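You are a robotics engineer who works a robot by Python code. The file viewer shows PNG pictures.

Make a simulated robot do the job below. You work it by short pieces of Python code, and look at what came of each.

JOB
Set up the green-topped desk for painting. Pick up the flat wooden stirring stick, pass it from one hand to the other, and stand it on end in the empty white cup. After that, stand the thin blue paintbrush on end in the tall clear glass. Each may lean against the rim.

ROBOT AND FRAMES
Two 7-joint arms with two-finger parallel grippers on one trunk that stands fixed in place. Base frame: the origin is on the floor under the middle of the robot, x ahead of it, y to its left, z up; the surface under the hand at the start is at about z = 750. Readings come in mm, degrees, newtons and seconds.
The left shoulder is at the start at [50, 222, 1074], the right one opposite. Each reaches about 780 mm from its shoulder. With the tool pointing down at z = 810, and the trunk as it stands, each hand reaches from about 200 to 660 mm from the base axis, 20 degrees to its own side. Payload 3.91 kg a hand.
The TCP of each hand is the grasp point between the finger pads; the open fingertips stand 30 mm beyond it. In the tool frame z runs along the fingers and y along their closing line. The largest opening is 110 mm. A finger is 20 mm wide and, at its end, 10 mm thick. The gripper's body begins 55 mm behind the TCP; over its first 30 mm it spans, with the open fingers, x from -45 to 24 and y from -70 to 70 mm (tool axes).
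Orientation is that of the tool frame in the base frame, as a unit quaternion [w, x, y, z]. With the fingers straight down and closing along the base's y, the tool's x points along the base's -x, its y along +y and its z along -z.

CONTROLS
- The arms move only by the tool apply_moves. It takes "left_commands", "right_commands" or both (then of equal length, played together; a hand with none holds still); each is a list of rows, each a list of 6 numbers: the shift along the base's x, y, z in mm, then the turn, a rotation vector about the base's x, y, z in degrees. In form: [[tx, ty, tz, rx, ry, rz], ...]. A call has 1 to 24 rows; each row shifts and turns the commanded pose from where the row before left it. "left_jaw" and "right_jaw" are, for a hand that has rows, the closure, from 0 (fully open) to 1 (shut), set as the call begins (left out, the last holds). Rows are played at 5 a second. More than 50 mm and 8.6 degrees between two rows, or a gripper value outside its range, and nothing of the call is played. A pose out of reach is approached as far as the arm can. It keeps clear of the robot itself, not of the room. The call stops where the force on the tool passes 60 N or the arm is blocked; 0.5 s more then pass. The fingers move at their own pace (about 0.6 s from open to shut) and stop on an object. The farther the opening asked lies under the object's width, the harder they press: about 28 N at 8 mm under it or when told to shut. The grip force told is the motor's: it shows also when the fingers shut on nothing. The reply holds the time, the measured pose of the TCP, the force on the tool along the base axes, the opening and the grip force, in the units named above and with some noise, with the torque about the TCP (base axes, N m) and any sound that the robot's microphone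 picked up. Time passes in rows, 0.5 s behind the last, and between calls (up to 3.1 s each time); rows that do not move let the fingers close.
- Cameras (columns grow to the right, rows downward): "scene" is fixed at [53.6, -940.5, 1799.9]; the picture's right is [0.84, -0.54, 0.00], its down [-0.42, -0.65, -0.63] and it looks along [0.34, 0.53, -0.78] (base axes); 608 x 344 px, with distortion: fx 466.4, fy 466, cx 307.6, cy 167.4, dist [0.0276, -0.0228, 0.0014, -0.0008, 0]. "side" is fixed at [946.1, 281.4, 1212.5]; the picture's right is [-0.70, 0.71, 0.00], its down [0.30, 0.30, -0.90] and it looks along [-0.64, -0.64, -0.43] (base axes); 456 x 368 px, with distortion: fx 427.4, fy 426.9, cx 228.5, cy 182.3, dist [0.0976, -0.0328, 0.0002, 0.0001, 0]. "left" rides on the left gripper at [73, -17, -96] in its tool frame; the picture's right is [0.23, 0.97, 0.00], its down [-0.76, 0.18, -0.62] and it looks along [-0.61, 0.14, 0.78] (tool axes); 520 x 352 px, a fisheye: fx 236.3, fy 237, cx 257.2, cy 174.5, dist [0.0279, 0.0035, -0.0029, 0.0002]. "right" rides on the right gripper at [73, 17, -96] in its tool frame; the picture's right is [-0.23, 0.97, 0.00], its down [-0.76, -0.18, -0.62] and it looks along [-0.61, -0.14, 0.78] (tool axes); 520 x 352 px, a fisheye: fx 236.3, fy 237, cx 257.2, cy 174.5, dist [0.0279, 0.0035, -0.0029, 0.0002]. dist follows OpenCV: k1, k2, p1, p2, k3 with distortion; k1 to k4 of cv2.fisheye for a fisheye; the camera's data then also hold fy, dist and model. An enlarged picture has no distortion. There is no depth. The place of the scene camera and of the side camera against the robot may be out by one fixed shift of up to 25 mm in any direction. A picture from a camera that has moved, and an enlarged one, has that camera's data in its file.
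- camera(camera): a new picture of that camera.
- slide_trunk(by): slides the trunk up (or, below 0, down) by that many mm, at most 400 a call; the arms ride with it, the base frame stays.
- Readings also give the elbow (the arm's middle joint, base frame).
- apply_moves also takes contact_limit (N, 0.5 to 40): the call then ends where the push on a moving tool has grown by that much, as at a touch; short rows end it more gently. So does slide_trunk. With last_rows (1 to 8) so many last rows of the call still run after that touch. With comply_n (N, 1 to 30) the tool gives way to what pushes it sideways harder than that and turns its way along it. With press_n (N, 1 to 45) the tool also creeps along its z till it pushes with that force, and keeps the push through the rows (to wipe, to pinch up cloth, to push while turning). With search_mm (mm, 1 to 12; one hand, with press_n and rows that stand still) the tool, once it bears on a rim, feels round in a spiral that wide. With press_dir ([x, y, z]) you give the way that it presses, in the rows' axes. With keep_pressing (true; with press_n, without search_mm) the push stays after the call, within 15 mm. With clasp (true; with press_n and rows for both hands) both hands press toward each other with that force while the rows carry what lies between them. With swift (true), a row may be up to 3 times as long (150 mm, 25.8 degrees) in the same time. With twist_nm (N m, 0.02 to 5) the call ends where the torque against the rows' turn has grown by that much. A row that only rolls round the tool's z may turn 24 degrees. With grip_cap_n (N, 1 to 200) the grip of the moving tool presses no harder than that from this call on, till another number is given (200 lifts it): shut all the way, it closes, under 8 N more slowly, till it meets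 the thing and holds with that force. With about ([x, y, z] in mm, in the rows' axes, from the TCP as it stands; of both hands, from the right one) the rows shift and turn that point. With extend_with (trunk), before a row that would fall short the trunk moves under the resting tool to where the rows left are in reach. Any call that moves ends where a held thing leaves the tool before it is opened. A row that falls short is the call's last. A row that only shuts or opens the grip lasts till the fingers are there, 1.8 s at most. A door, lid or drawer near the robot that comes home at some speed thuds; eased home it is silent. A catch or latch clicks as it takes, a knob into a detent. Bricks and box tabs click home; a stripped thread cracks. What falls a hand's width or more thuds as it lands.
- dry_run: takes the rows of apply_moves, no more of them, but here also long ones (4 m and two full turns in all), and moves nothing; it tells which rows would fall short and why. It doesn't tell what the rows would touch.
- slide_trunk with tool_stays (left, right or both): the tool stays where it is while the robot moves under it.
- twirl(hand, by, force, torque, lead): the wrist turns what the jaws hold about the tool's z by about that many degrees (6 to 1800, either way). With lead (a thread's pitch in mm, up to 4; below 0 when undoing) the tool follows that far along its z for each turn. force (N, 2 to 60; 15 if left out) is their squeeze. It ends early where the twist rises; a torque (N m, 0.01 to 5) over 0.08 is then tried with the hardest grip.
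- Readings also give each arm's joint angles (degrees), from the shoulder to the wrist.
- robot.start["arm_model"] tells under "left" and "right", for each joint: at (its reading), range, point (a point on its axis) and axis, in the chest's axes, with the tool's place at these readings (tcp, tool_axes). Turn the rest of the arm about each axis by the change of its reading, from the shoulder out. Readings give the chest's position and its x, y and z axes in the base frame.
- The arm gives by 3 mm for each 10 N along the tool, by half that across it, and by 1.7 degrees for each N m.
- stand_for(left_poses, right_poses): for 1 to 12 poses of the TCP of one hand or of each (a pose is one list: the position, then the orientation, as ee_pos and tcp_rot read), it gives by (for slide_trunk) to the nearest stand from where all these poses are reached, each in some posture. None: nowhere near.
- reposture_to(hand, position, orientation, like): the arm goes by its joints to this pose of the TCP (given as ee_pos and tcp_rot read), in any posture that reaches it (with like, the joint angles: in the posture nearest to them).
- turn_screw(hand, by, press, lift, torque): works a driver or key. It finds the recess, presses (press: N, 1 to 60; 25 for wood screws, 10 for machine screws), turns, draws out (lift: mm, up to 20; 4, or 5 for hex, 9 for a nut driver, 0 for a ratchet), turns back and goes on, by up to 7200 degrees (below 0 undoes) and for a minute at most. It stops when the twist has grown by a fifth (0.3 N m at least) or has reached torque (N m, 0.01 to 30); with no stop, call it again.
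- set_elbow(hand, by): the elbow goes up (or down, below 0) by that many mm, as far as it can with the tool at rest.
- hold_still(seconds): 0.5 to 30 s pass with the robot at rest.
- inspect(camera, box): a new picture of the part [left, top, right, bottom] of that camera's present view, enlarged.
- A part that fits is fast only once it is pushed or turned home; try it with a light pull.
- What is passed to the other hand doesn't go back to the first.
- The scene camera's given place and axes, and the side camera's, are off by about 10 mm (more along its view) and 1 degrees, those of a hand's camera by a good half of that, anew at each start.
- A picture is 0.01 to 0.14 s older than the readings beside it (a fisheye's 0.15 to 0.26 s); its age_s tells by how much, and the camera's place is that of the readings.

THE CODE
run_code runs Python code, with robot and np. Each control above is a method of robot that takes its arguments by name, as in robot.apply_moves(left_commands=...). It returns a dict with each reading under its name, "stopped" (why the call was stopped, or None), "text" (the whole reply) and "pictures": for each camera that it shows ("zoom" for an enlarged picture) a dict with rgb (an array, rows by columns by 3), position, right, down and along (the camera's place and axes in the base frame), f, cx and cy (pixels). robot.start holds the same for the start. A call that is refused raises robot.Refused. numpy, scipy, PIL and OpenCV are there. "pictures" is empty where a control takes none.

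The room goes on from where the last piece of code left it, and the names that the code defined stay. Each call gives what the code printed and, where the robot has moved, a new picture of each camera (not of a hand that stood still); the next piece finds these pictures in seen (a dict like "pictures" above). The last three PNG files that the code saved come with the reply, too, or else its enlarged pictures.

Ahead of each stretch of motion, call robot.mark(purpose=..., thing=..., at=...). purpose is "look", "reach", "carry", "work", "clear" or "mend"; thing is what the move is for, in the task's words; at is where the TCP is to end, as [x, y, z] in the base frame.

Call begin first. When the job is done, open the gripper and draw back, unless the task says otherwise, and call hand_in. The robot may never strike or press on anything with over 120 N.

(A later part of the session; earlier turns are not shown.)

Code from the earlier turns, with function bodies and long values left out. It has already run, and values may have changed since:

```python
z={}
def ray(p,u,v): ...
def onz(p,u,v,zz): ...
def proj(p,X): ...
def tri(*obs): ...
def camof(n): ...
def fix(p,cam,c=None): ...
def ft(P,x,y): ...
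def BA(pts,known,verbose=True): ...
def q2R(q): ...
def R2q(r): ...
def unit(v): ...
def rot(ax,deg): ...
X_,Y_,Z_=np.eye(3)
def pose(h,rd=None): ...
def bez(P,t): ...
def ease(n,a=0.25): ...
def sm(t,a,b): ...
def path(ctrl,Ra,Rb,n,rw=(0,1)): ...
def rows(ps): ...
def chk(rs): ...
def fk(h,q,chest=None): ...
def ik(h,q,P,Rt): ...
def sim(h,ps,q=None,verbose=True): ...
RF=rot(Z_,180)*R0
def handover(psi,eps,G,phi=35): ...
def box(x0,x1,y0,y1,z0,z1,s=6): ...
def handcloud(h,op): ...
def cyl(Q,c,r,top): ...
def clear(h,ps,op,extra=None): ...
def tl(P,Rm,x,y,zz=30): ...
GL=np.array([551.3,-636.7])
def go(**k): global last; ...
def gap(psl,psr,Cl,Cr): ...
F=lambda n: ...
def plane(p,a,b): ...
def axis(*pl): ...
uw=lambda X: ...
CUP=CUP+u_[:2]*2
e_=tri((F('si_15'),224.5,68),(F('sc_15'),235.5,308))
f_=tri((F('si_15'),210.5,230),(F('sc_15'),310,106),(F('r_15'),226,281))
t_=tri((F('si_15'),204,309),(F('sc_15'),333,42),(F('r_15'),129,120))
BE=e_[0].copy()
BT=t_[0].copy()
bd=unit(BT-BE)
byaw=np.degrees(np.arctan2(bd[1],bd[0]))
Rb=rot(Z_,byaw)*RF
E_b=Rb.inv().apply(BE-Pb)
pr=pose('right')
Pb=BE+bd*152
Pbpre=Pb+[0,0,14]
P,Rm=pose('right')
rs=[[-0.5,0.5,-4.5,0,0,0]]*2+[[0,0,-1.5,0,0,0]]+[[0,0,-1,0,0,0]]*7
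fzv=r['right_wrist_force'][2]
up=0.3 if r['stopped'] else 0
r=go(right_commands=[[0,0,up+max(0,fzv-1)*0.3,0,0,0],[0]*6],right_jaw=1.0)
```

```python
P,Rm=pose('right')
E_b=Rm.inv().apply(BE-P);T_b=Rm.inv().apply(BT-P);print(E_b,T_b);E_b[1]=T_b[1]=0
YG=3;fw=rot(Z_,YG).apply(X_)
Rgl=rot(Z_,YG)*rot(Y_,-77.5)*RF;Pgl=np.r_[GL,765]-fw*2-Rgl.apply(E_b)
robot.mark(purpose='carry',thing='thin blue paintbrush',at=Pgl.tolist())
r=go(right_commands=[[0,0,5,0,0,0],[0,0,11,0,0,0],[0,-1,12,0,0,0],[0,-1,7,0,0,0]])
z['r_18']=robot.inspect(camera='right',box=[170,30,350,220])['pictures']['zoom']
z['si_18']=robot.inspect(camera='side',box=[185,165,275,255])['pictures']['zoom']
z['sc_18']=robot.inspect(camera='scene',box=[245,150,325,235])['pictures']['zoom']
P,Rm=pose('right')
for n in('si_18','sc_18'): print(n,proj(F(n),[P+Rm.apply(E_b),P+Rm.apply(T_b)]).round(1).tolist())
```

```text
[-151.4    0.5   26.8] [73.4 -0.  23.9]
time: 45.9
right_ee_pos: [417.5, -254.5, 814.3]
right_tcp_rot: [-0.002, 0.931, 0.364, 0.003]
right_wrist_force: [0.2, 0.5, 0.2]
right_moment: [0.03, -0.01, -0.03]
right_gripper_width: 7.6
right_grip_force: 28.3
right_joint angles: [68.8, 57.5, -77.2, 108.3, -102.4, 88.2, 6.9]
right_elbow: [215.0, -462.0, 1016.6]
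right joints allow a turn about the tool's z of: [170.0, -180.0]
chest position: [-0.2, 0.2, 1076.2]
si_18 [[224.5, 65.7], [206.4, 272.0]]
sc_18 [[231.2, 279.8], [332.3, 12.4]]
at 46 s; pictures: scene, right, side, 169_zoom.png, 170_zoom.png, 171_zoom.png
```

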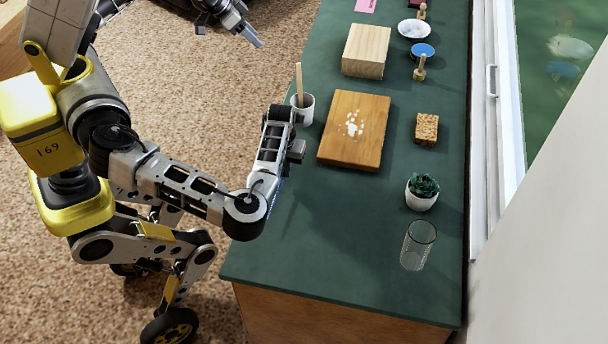

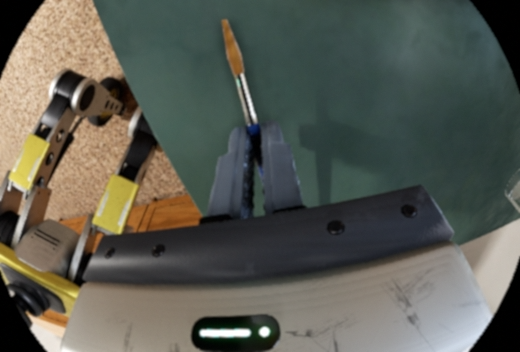

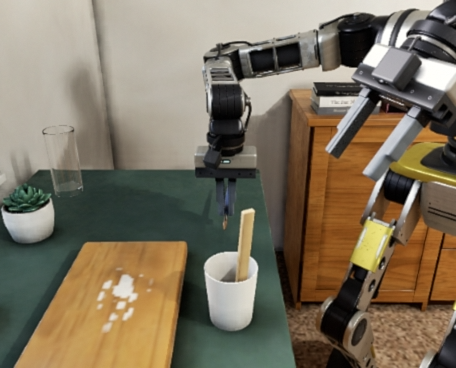

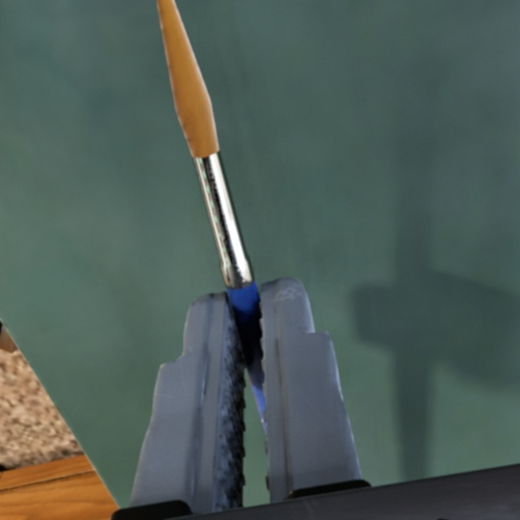

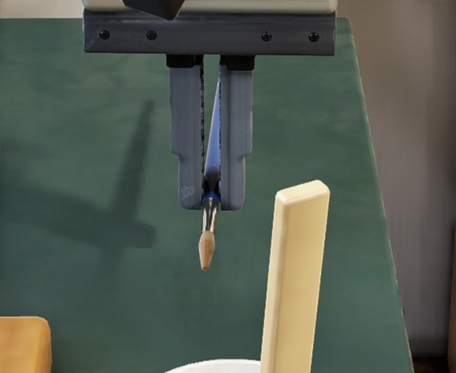

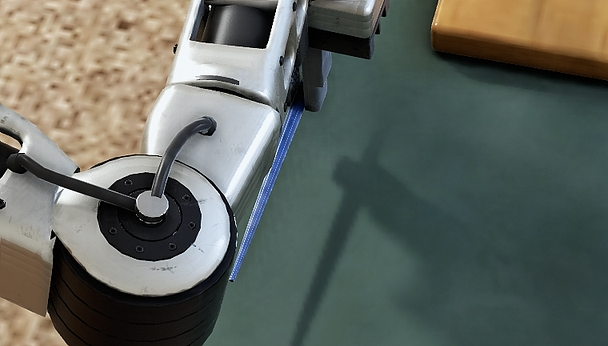

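```python
Phv=np.r_[GL,920]-fw*2-Rgl.apply(E_b)
ps=path([P,P+[5,-60,90],Phv+[-40,130,20],Phv],Rm,Rgl,20,rw=(0.0,0.97))
br=np.linspace(E_b,T_b,40)
c1,c2=clear('right',ps,8),clear('right',ps,8,br);print(c1,c2)
Q=np.concatenate([q.apply(handcloud('right',8))+p for p,q in ps]);g=cyl(Q,CUP,40,950);print('to cup/stick',g)
rs=rows(ps);t=robot.dry_run(right_commands=rs+[[0,0,-40,0,0,0]]*4)['text'];print(chk(rs),t)
if t.startswith('every') and c2['glass']>12 and c2['zmin']>760 and g>25:
    r=go(right_commands=rs)
    z['r_19']=robot.inspect(camera='right',box=[170,30,350,220])['pictures']['zoom']
    z['si_19']=robot.inspect(camera='side',box=[0,0,140,160])['pictures']['zoom']
    z['sc_19']=robot.inspect(camera='scene',box=[380,160,490,280])['pictures']['zoom']
    P,Rm=pose('right')
    for n in('si_19','sc_19'): print(n,proj(F(n),[P+Rm.apply(E_b),P+Rm.apply(T_b),np.r_[GL,900]]).round(1).tolist())
```

```text
{'glass': np.float64(143.9), 'cup': np.float64(120.0), 'plant': np.float64(177.8), 'zmin': np.float64(784.2)} {'glass': np.float64(20.0), 'cup': np.float64(133.3), 'plant': np.float64(136.8), 'zmin': np.float64(786.4)}
to cup/stick 98.51659061604849
(20, np.float64(34.9), np.float64(6.7)) every row is in reach
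time: 50.4
right_ee_pos: [556.4, -637.8, 1074.3]
right_tcp_rot: [-0.014, 0.783, 0.018, 0.622]
right_wrist_force: [-0.4, 0.0, 0.1]
right_moment: [0.02, 0.02, -0.02]
right_gripper_width: 7.6
right_grip_force: 27.9
right_joint angles: [74.5, 79.5, -60.1, 57.0, -51.2, 35.8, -49.9]
right_elbow: [121.2, -512.8, 1068.2]
right joints allow a turn about the tool's z of: [230.0, -120.0]
chest position: [-0.2, 0.2, 1076.0]
si_19 [[137.4, 278.8], [35.4, 27.5], [138.8, 301.4]]
sc_19 [[271.3, 194.9], [391.7, -24.4], [267.8, 206.0]]
at 50 s; pictures: scene, right, side, 175_zoom.png, 176_zoom.png, 177_zoom.png
```

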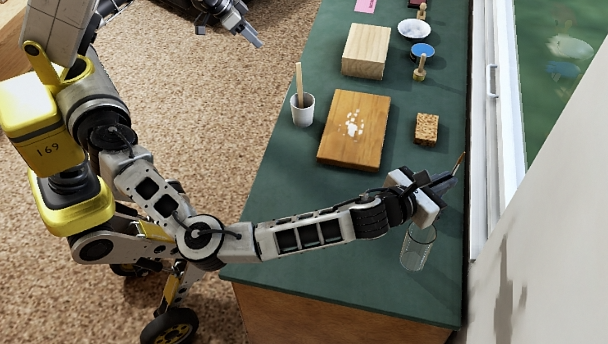

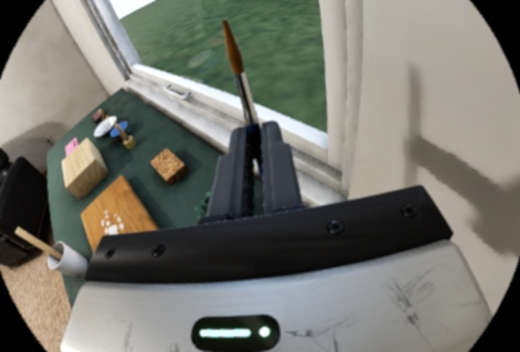

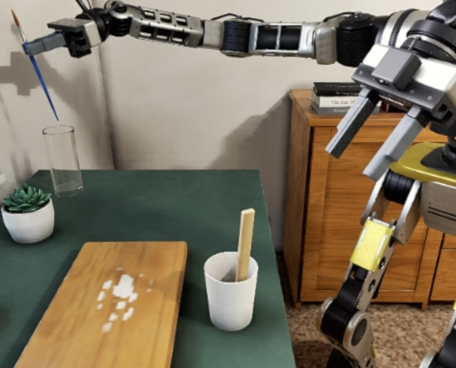

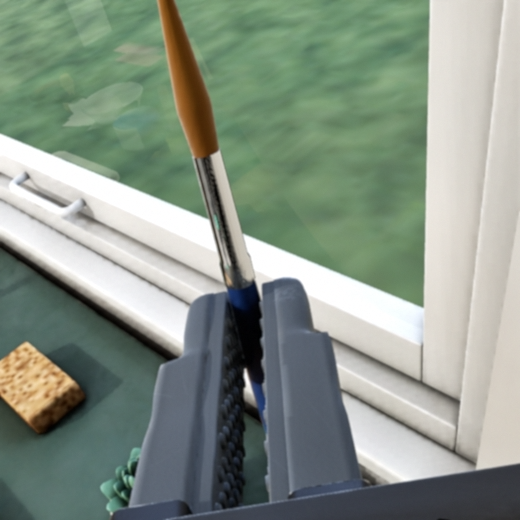

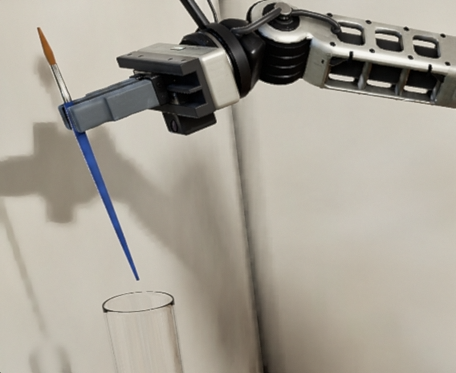

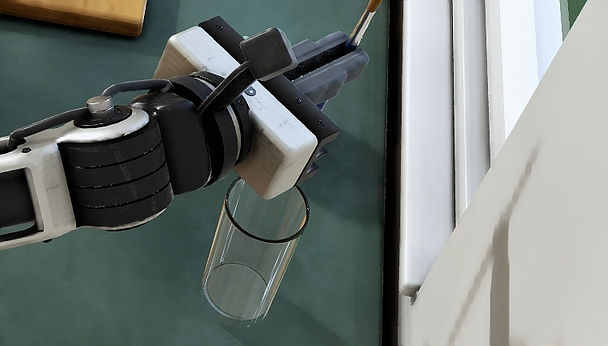

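```python
P,Rm=pose('right')
Pd=np.r_[GL,780]-fw*5.5-Rm.apply(E_b)
r=go(right_commands=rows(path([P,Pd],Rm,Rm,10)))
P,Rm=pose('right');foot=P+Rm.apply(E_b);print('foot',foot)
if r['stopped'] is None and np.linalg.norm(r['right_wrist_force'])<2.5:
    dlt=np.r_[GL,766]-fw*5.5-foot
    r=go(right_commands=[list(np.r_[dlt*k,0,0,0]) for k in(.3,.27,.2,.14,.09)],contact_limit=2)
P,Rm=pose('right');print('foot',P+Rm.apply(E_b),'finger corner',tl(P,Rm,-10,0))
z['si_20']=robot.inspect(camera='side',box=[10,80,130,205])['pictures']['zoom']
z['si_20b']=robot.inspect(camera='side',box=[25,100,90,150])['pictures']['zoom']
z['sc_20']=robot.inspect(camera='scene',box=[385,195,465,280])['pictures']['zoom']
```

```text
time: 52.8
right_ee_pos: [554.2, -637.1, 933.1]
right_tcp_rot: [-0.014, 0.783, 0.018, 0.622]
right_wrist_force: [0.2, -0.1, 0.1]
right_moment: [-0.02, -0.05, 0.01]
right_gripper_width: 7.6
right_grip_force: 27.9
right_joint angles: [44.5, 76.1, -49.6, 54.4, -16.3, 27.5, -84.8]
right_elbow: [119.0, -507.3, 1023.9]
right joints allow a turn about the tool's z of: [280.0, -100.0]
chest position: [-0.2, 0.2, 1076.1]
foot [ 546.1 -637.5  779.6]
time: 54.1
right_ee_pos: [555.3, -634.9, 919.8]
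right_tcp_rot: [-0.015, 0.783, 0.019, 0.622]
right_wrist_force: [0.0, 0.6, -0.3]
right_moment: [0.03, -0.01, -0.02]
right_gripper_width: 7.6
right_grip_force: 27.2
right_joint angles: [42.1, 75.0, -48.0, 53.6, -14.2, 27.5, -87.7]
right_elbow: [120.8, -505.9, 1017.5]
right joints allow a turn about the tool's z of: [280.0, -100.0]
chest position: [-0.2, 0.2, 1076.0]
foot [ 547.2 -635.3  766.3] finger corner [ 582.2 -633.6  903.3]
at 54 s; pictures: scene, right, side, 181_zoom.png, 182_zoom.png, 183_zoom.png
```

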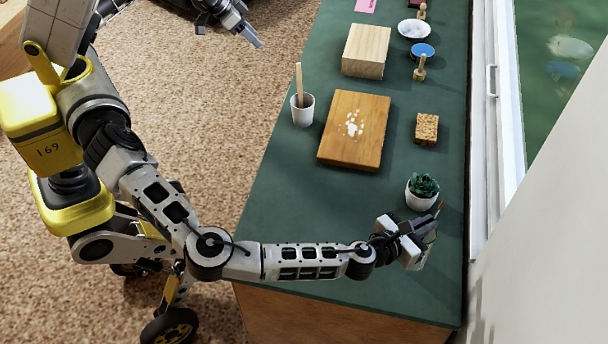

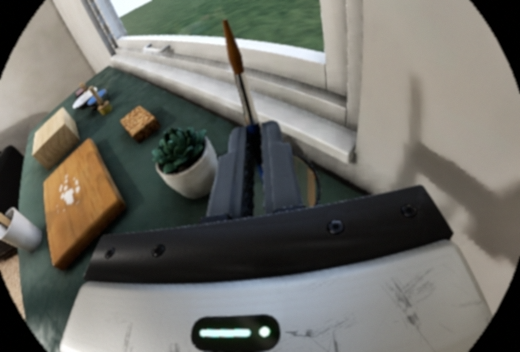

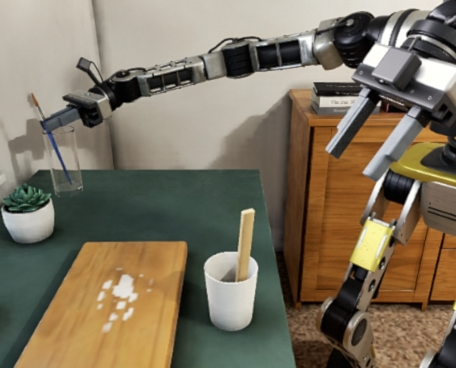

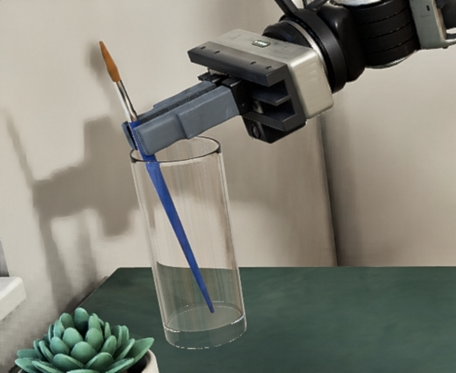

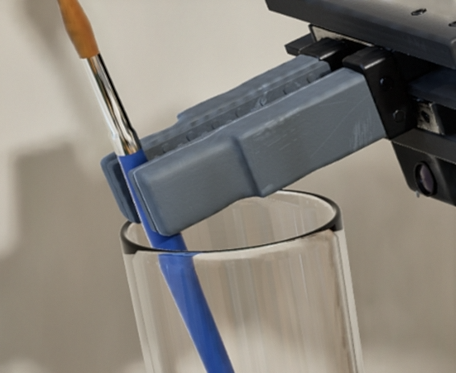

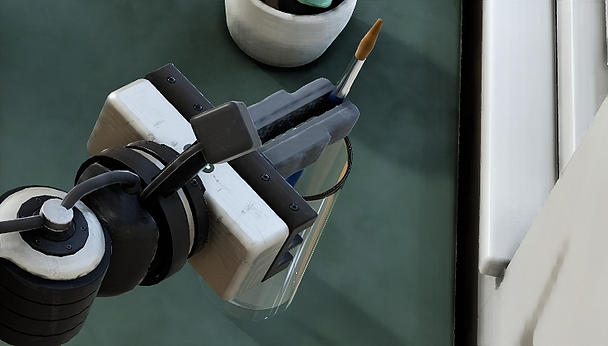

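```python
P,Rm=pose('right')
Pout=P+np.array([-105,10,70.])
robot.mark(purpose='clear',thing='thin blue paintbrush',at=Pout.tolist())
r=go(right_commands=[[0]*6]*2,right_jaw=0.55)
z['r_21']=robot.inspect(camera='right',box=[170,10,350,220])['pictures']['zoom']
z['si_21']=robot.inspect(camera='side',box=[10,80,130,205])['pictures']['zoom']
z['sc_21']=robot.inspect(camera='scene',box=[385,195,465,280])['pictures']['zoom']
```

```text
time: 55.1
right_ee_pos: [555.4, -634.7, 919.6]
right_tcp_rot: [-0.013, 0.78, 0.02, 0.626]
right_wrist_force: [-0.4, -0.8, -0.2]
right_mean force: [0.14, -0.23, 0.08]
right_moment: [-0.01, 0.0, 0.01]
right_gripper_width: 49.1
right_grip_force: 0.1
right_joint angles: [41.4, 74.9, -47.2, 53.7, -13.4, 27.4, -88.9]
right_elbow: [120.2, -507.9, 1017.0]
right joints allow a turn about the tool's z of: [280.0, -100.0]
chest position: [-0.2, 0.2, 1076.0]
at 55 s; pictures: scene, right, side, 186_zoom.png, 187_zoom.png, 188_zoom.png
```

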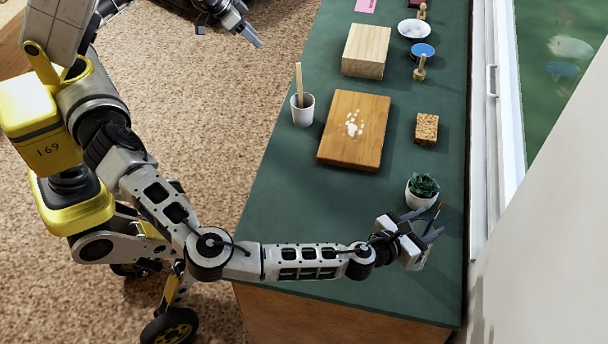

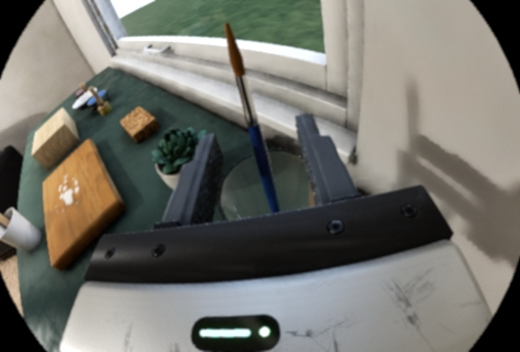

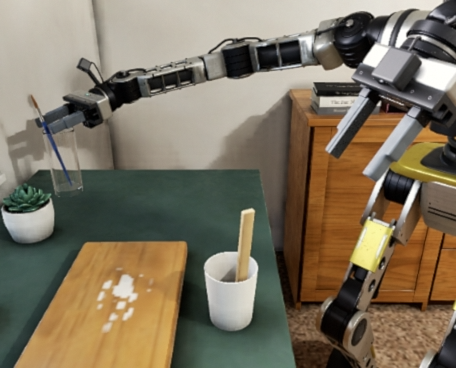

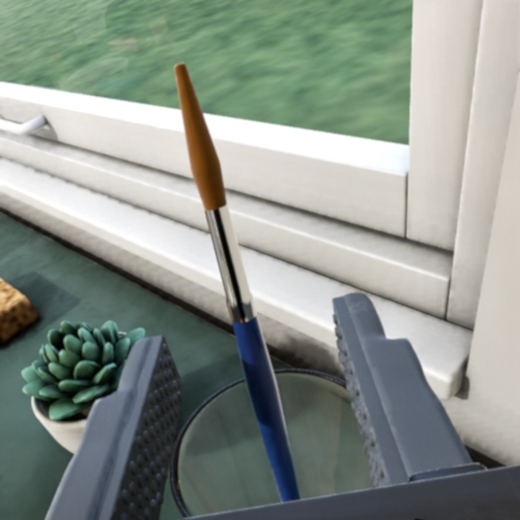

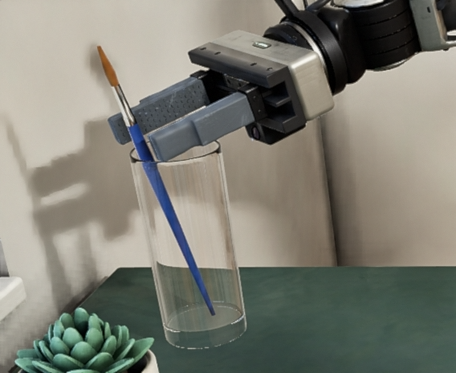

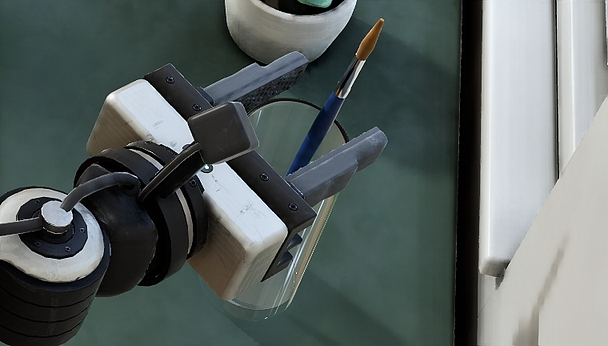

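```python
P,Rm=pose('right')
ps=path([P,P+[-35,0,35],Pout],Rm,Rm,6);rs=rows(ps)
t=robot.dry_run(right_commands=rs)['text'];print(t,clear('right',ps[1:],50))
if t.startswith('every'):
    r=go(right_commands=rs)
z['si_22']=robot.inspect(camera='side',box=[10,80,130,205])['pictures']['zoom']
z['si_23']=robot.inspect(camera='side',box=[170,195,300,340])['pictures']['zoom']
z['sc_22']=robot.inspect(camera='scene',box=[250,0,480,300])['pictures']['zoom']
```

```text
every row is in reach {'glass': np.float64(10.3), 'cup': np.float64(477.2), 'plant': np.float64(95.0), 'zmin': np.float64(894.3)}
time: 56.7
right_ee_pos: [448.4, -625.8, 989.4]
right_tcp_rot: [-0.013, 0.78, 0.02, 0.626]
right_wrist_force: [-0.1, 0.0, 0.3]
right_moment: [0.02, -0.01, 0.01]
right_gripper_width: 49.1
right_grip_force: 0.1
right_joint angles: [35.6, 105.5, -61.0, 82.7, 33.6, 25.7, -114.8]
right_elbow: [19.3, -514.2, 1132.4]
right joints allow a turn about the tool's z of: [310.0, -120.0]
chest position: [-0.2, 0.2, 1075.8]
at 57 s; pictures: scene, right, side, 192_zoom.png, 193_zoom.png, 194_zoom.png
```

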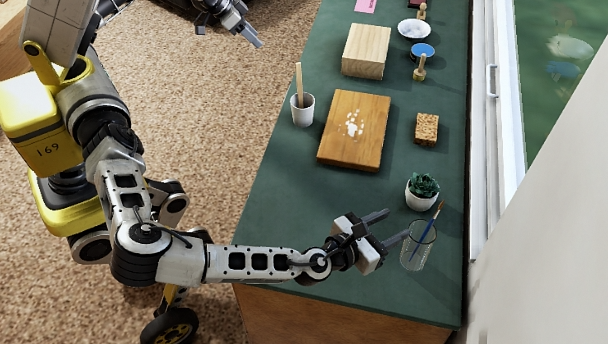

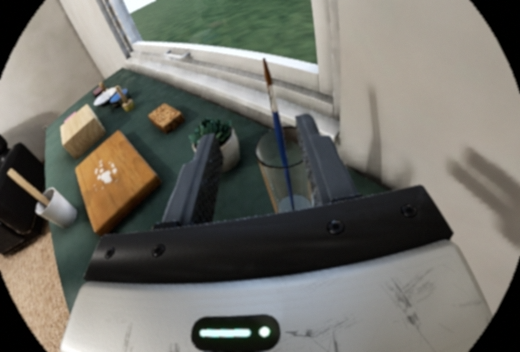

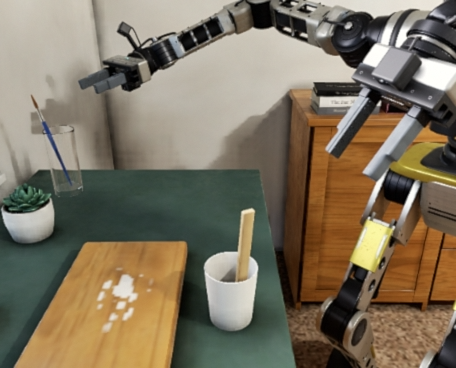

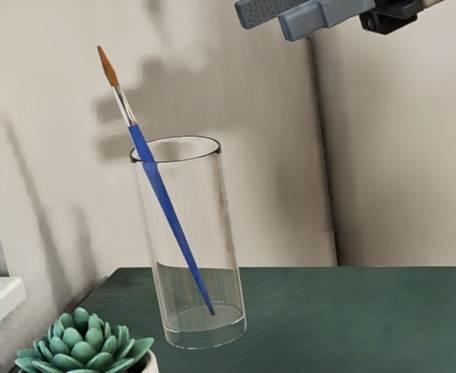

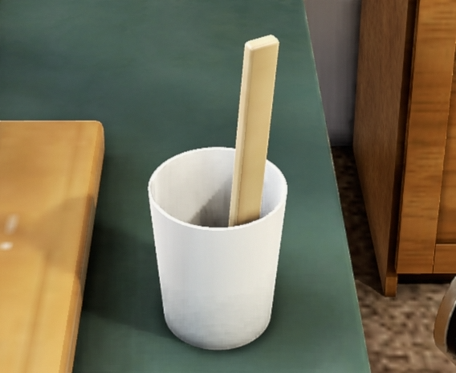

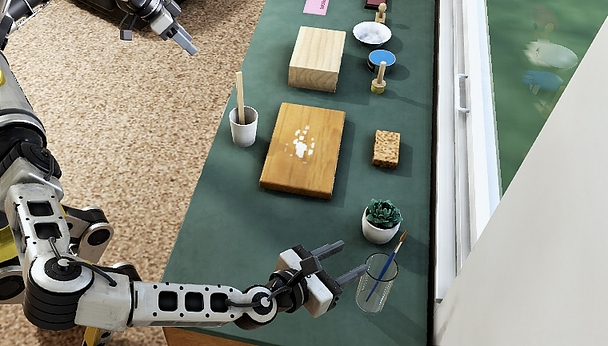

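Request:
hand_in()

```text
Handed in.
```

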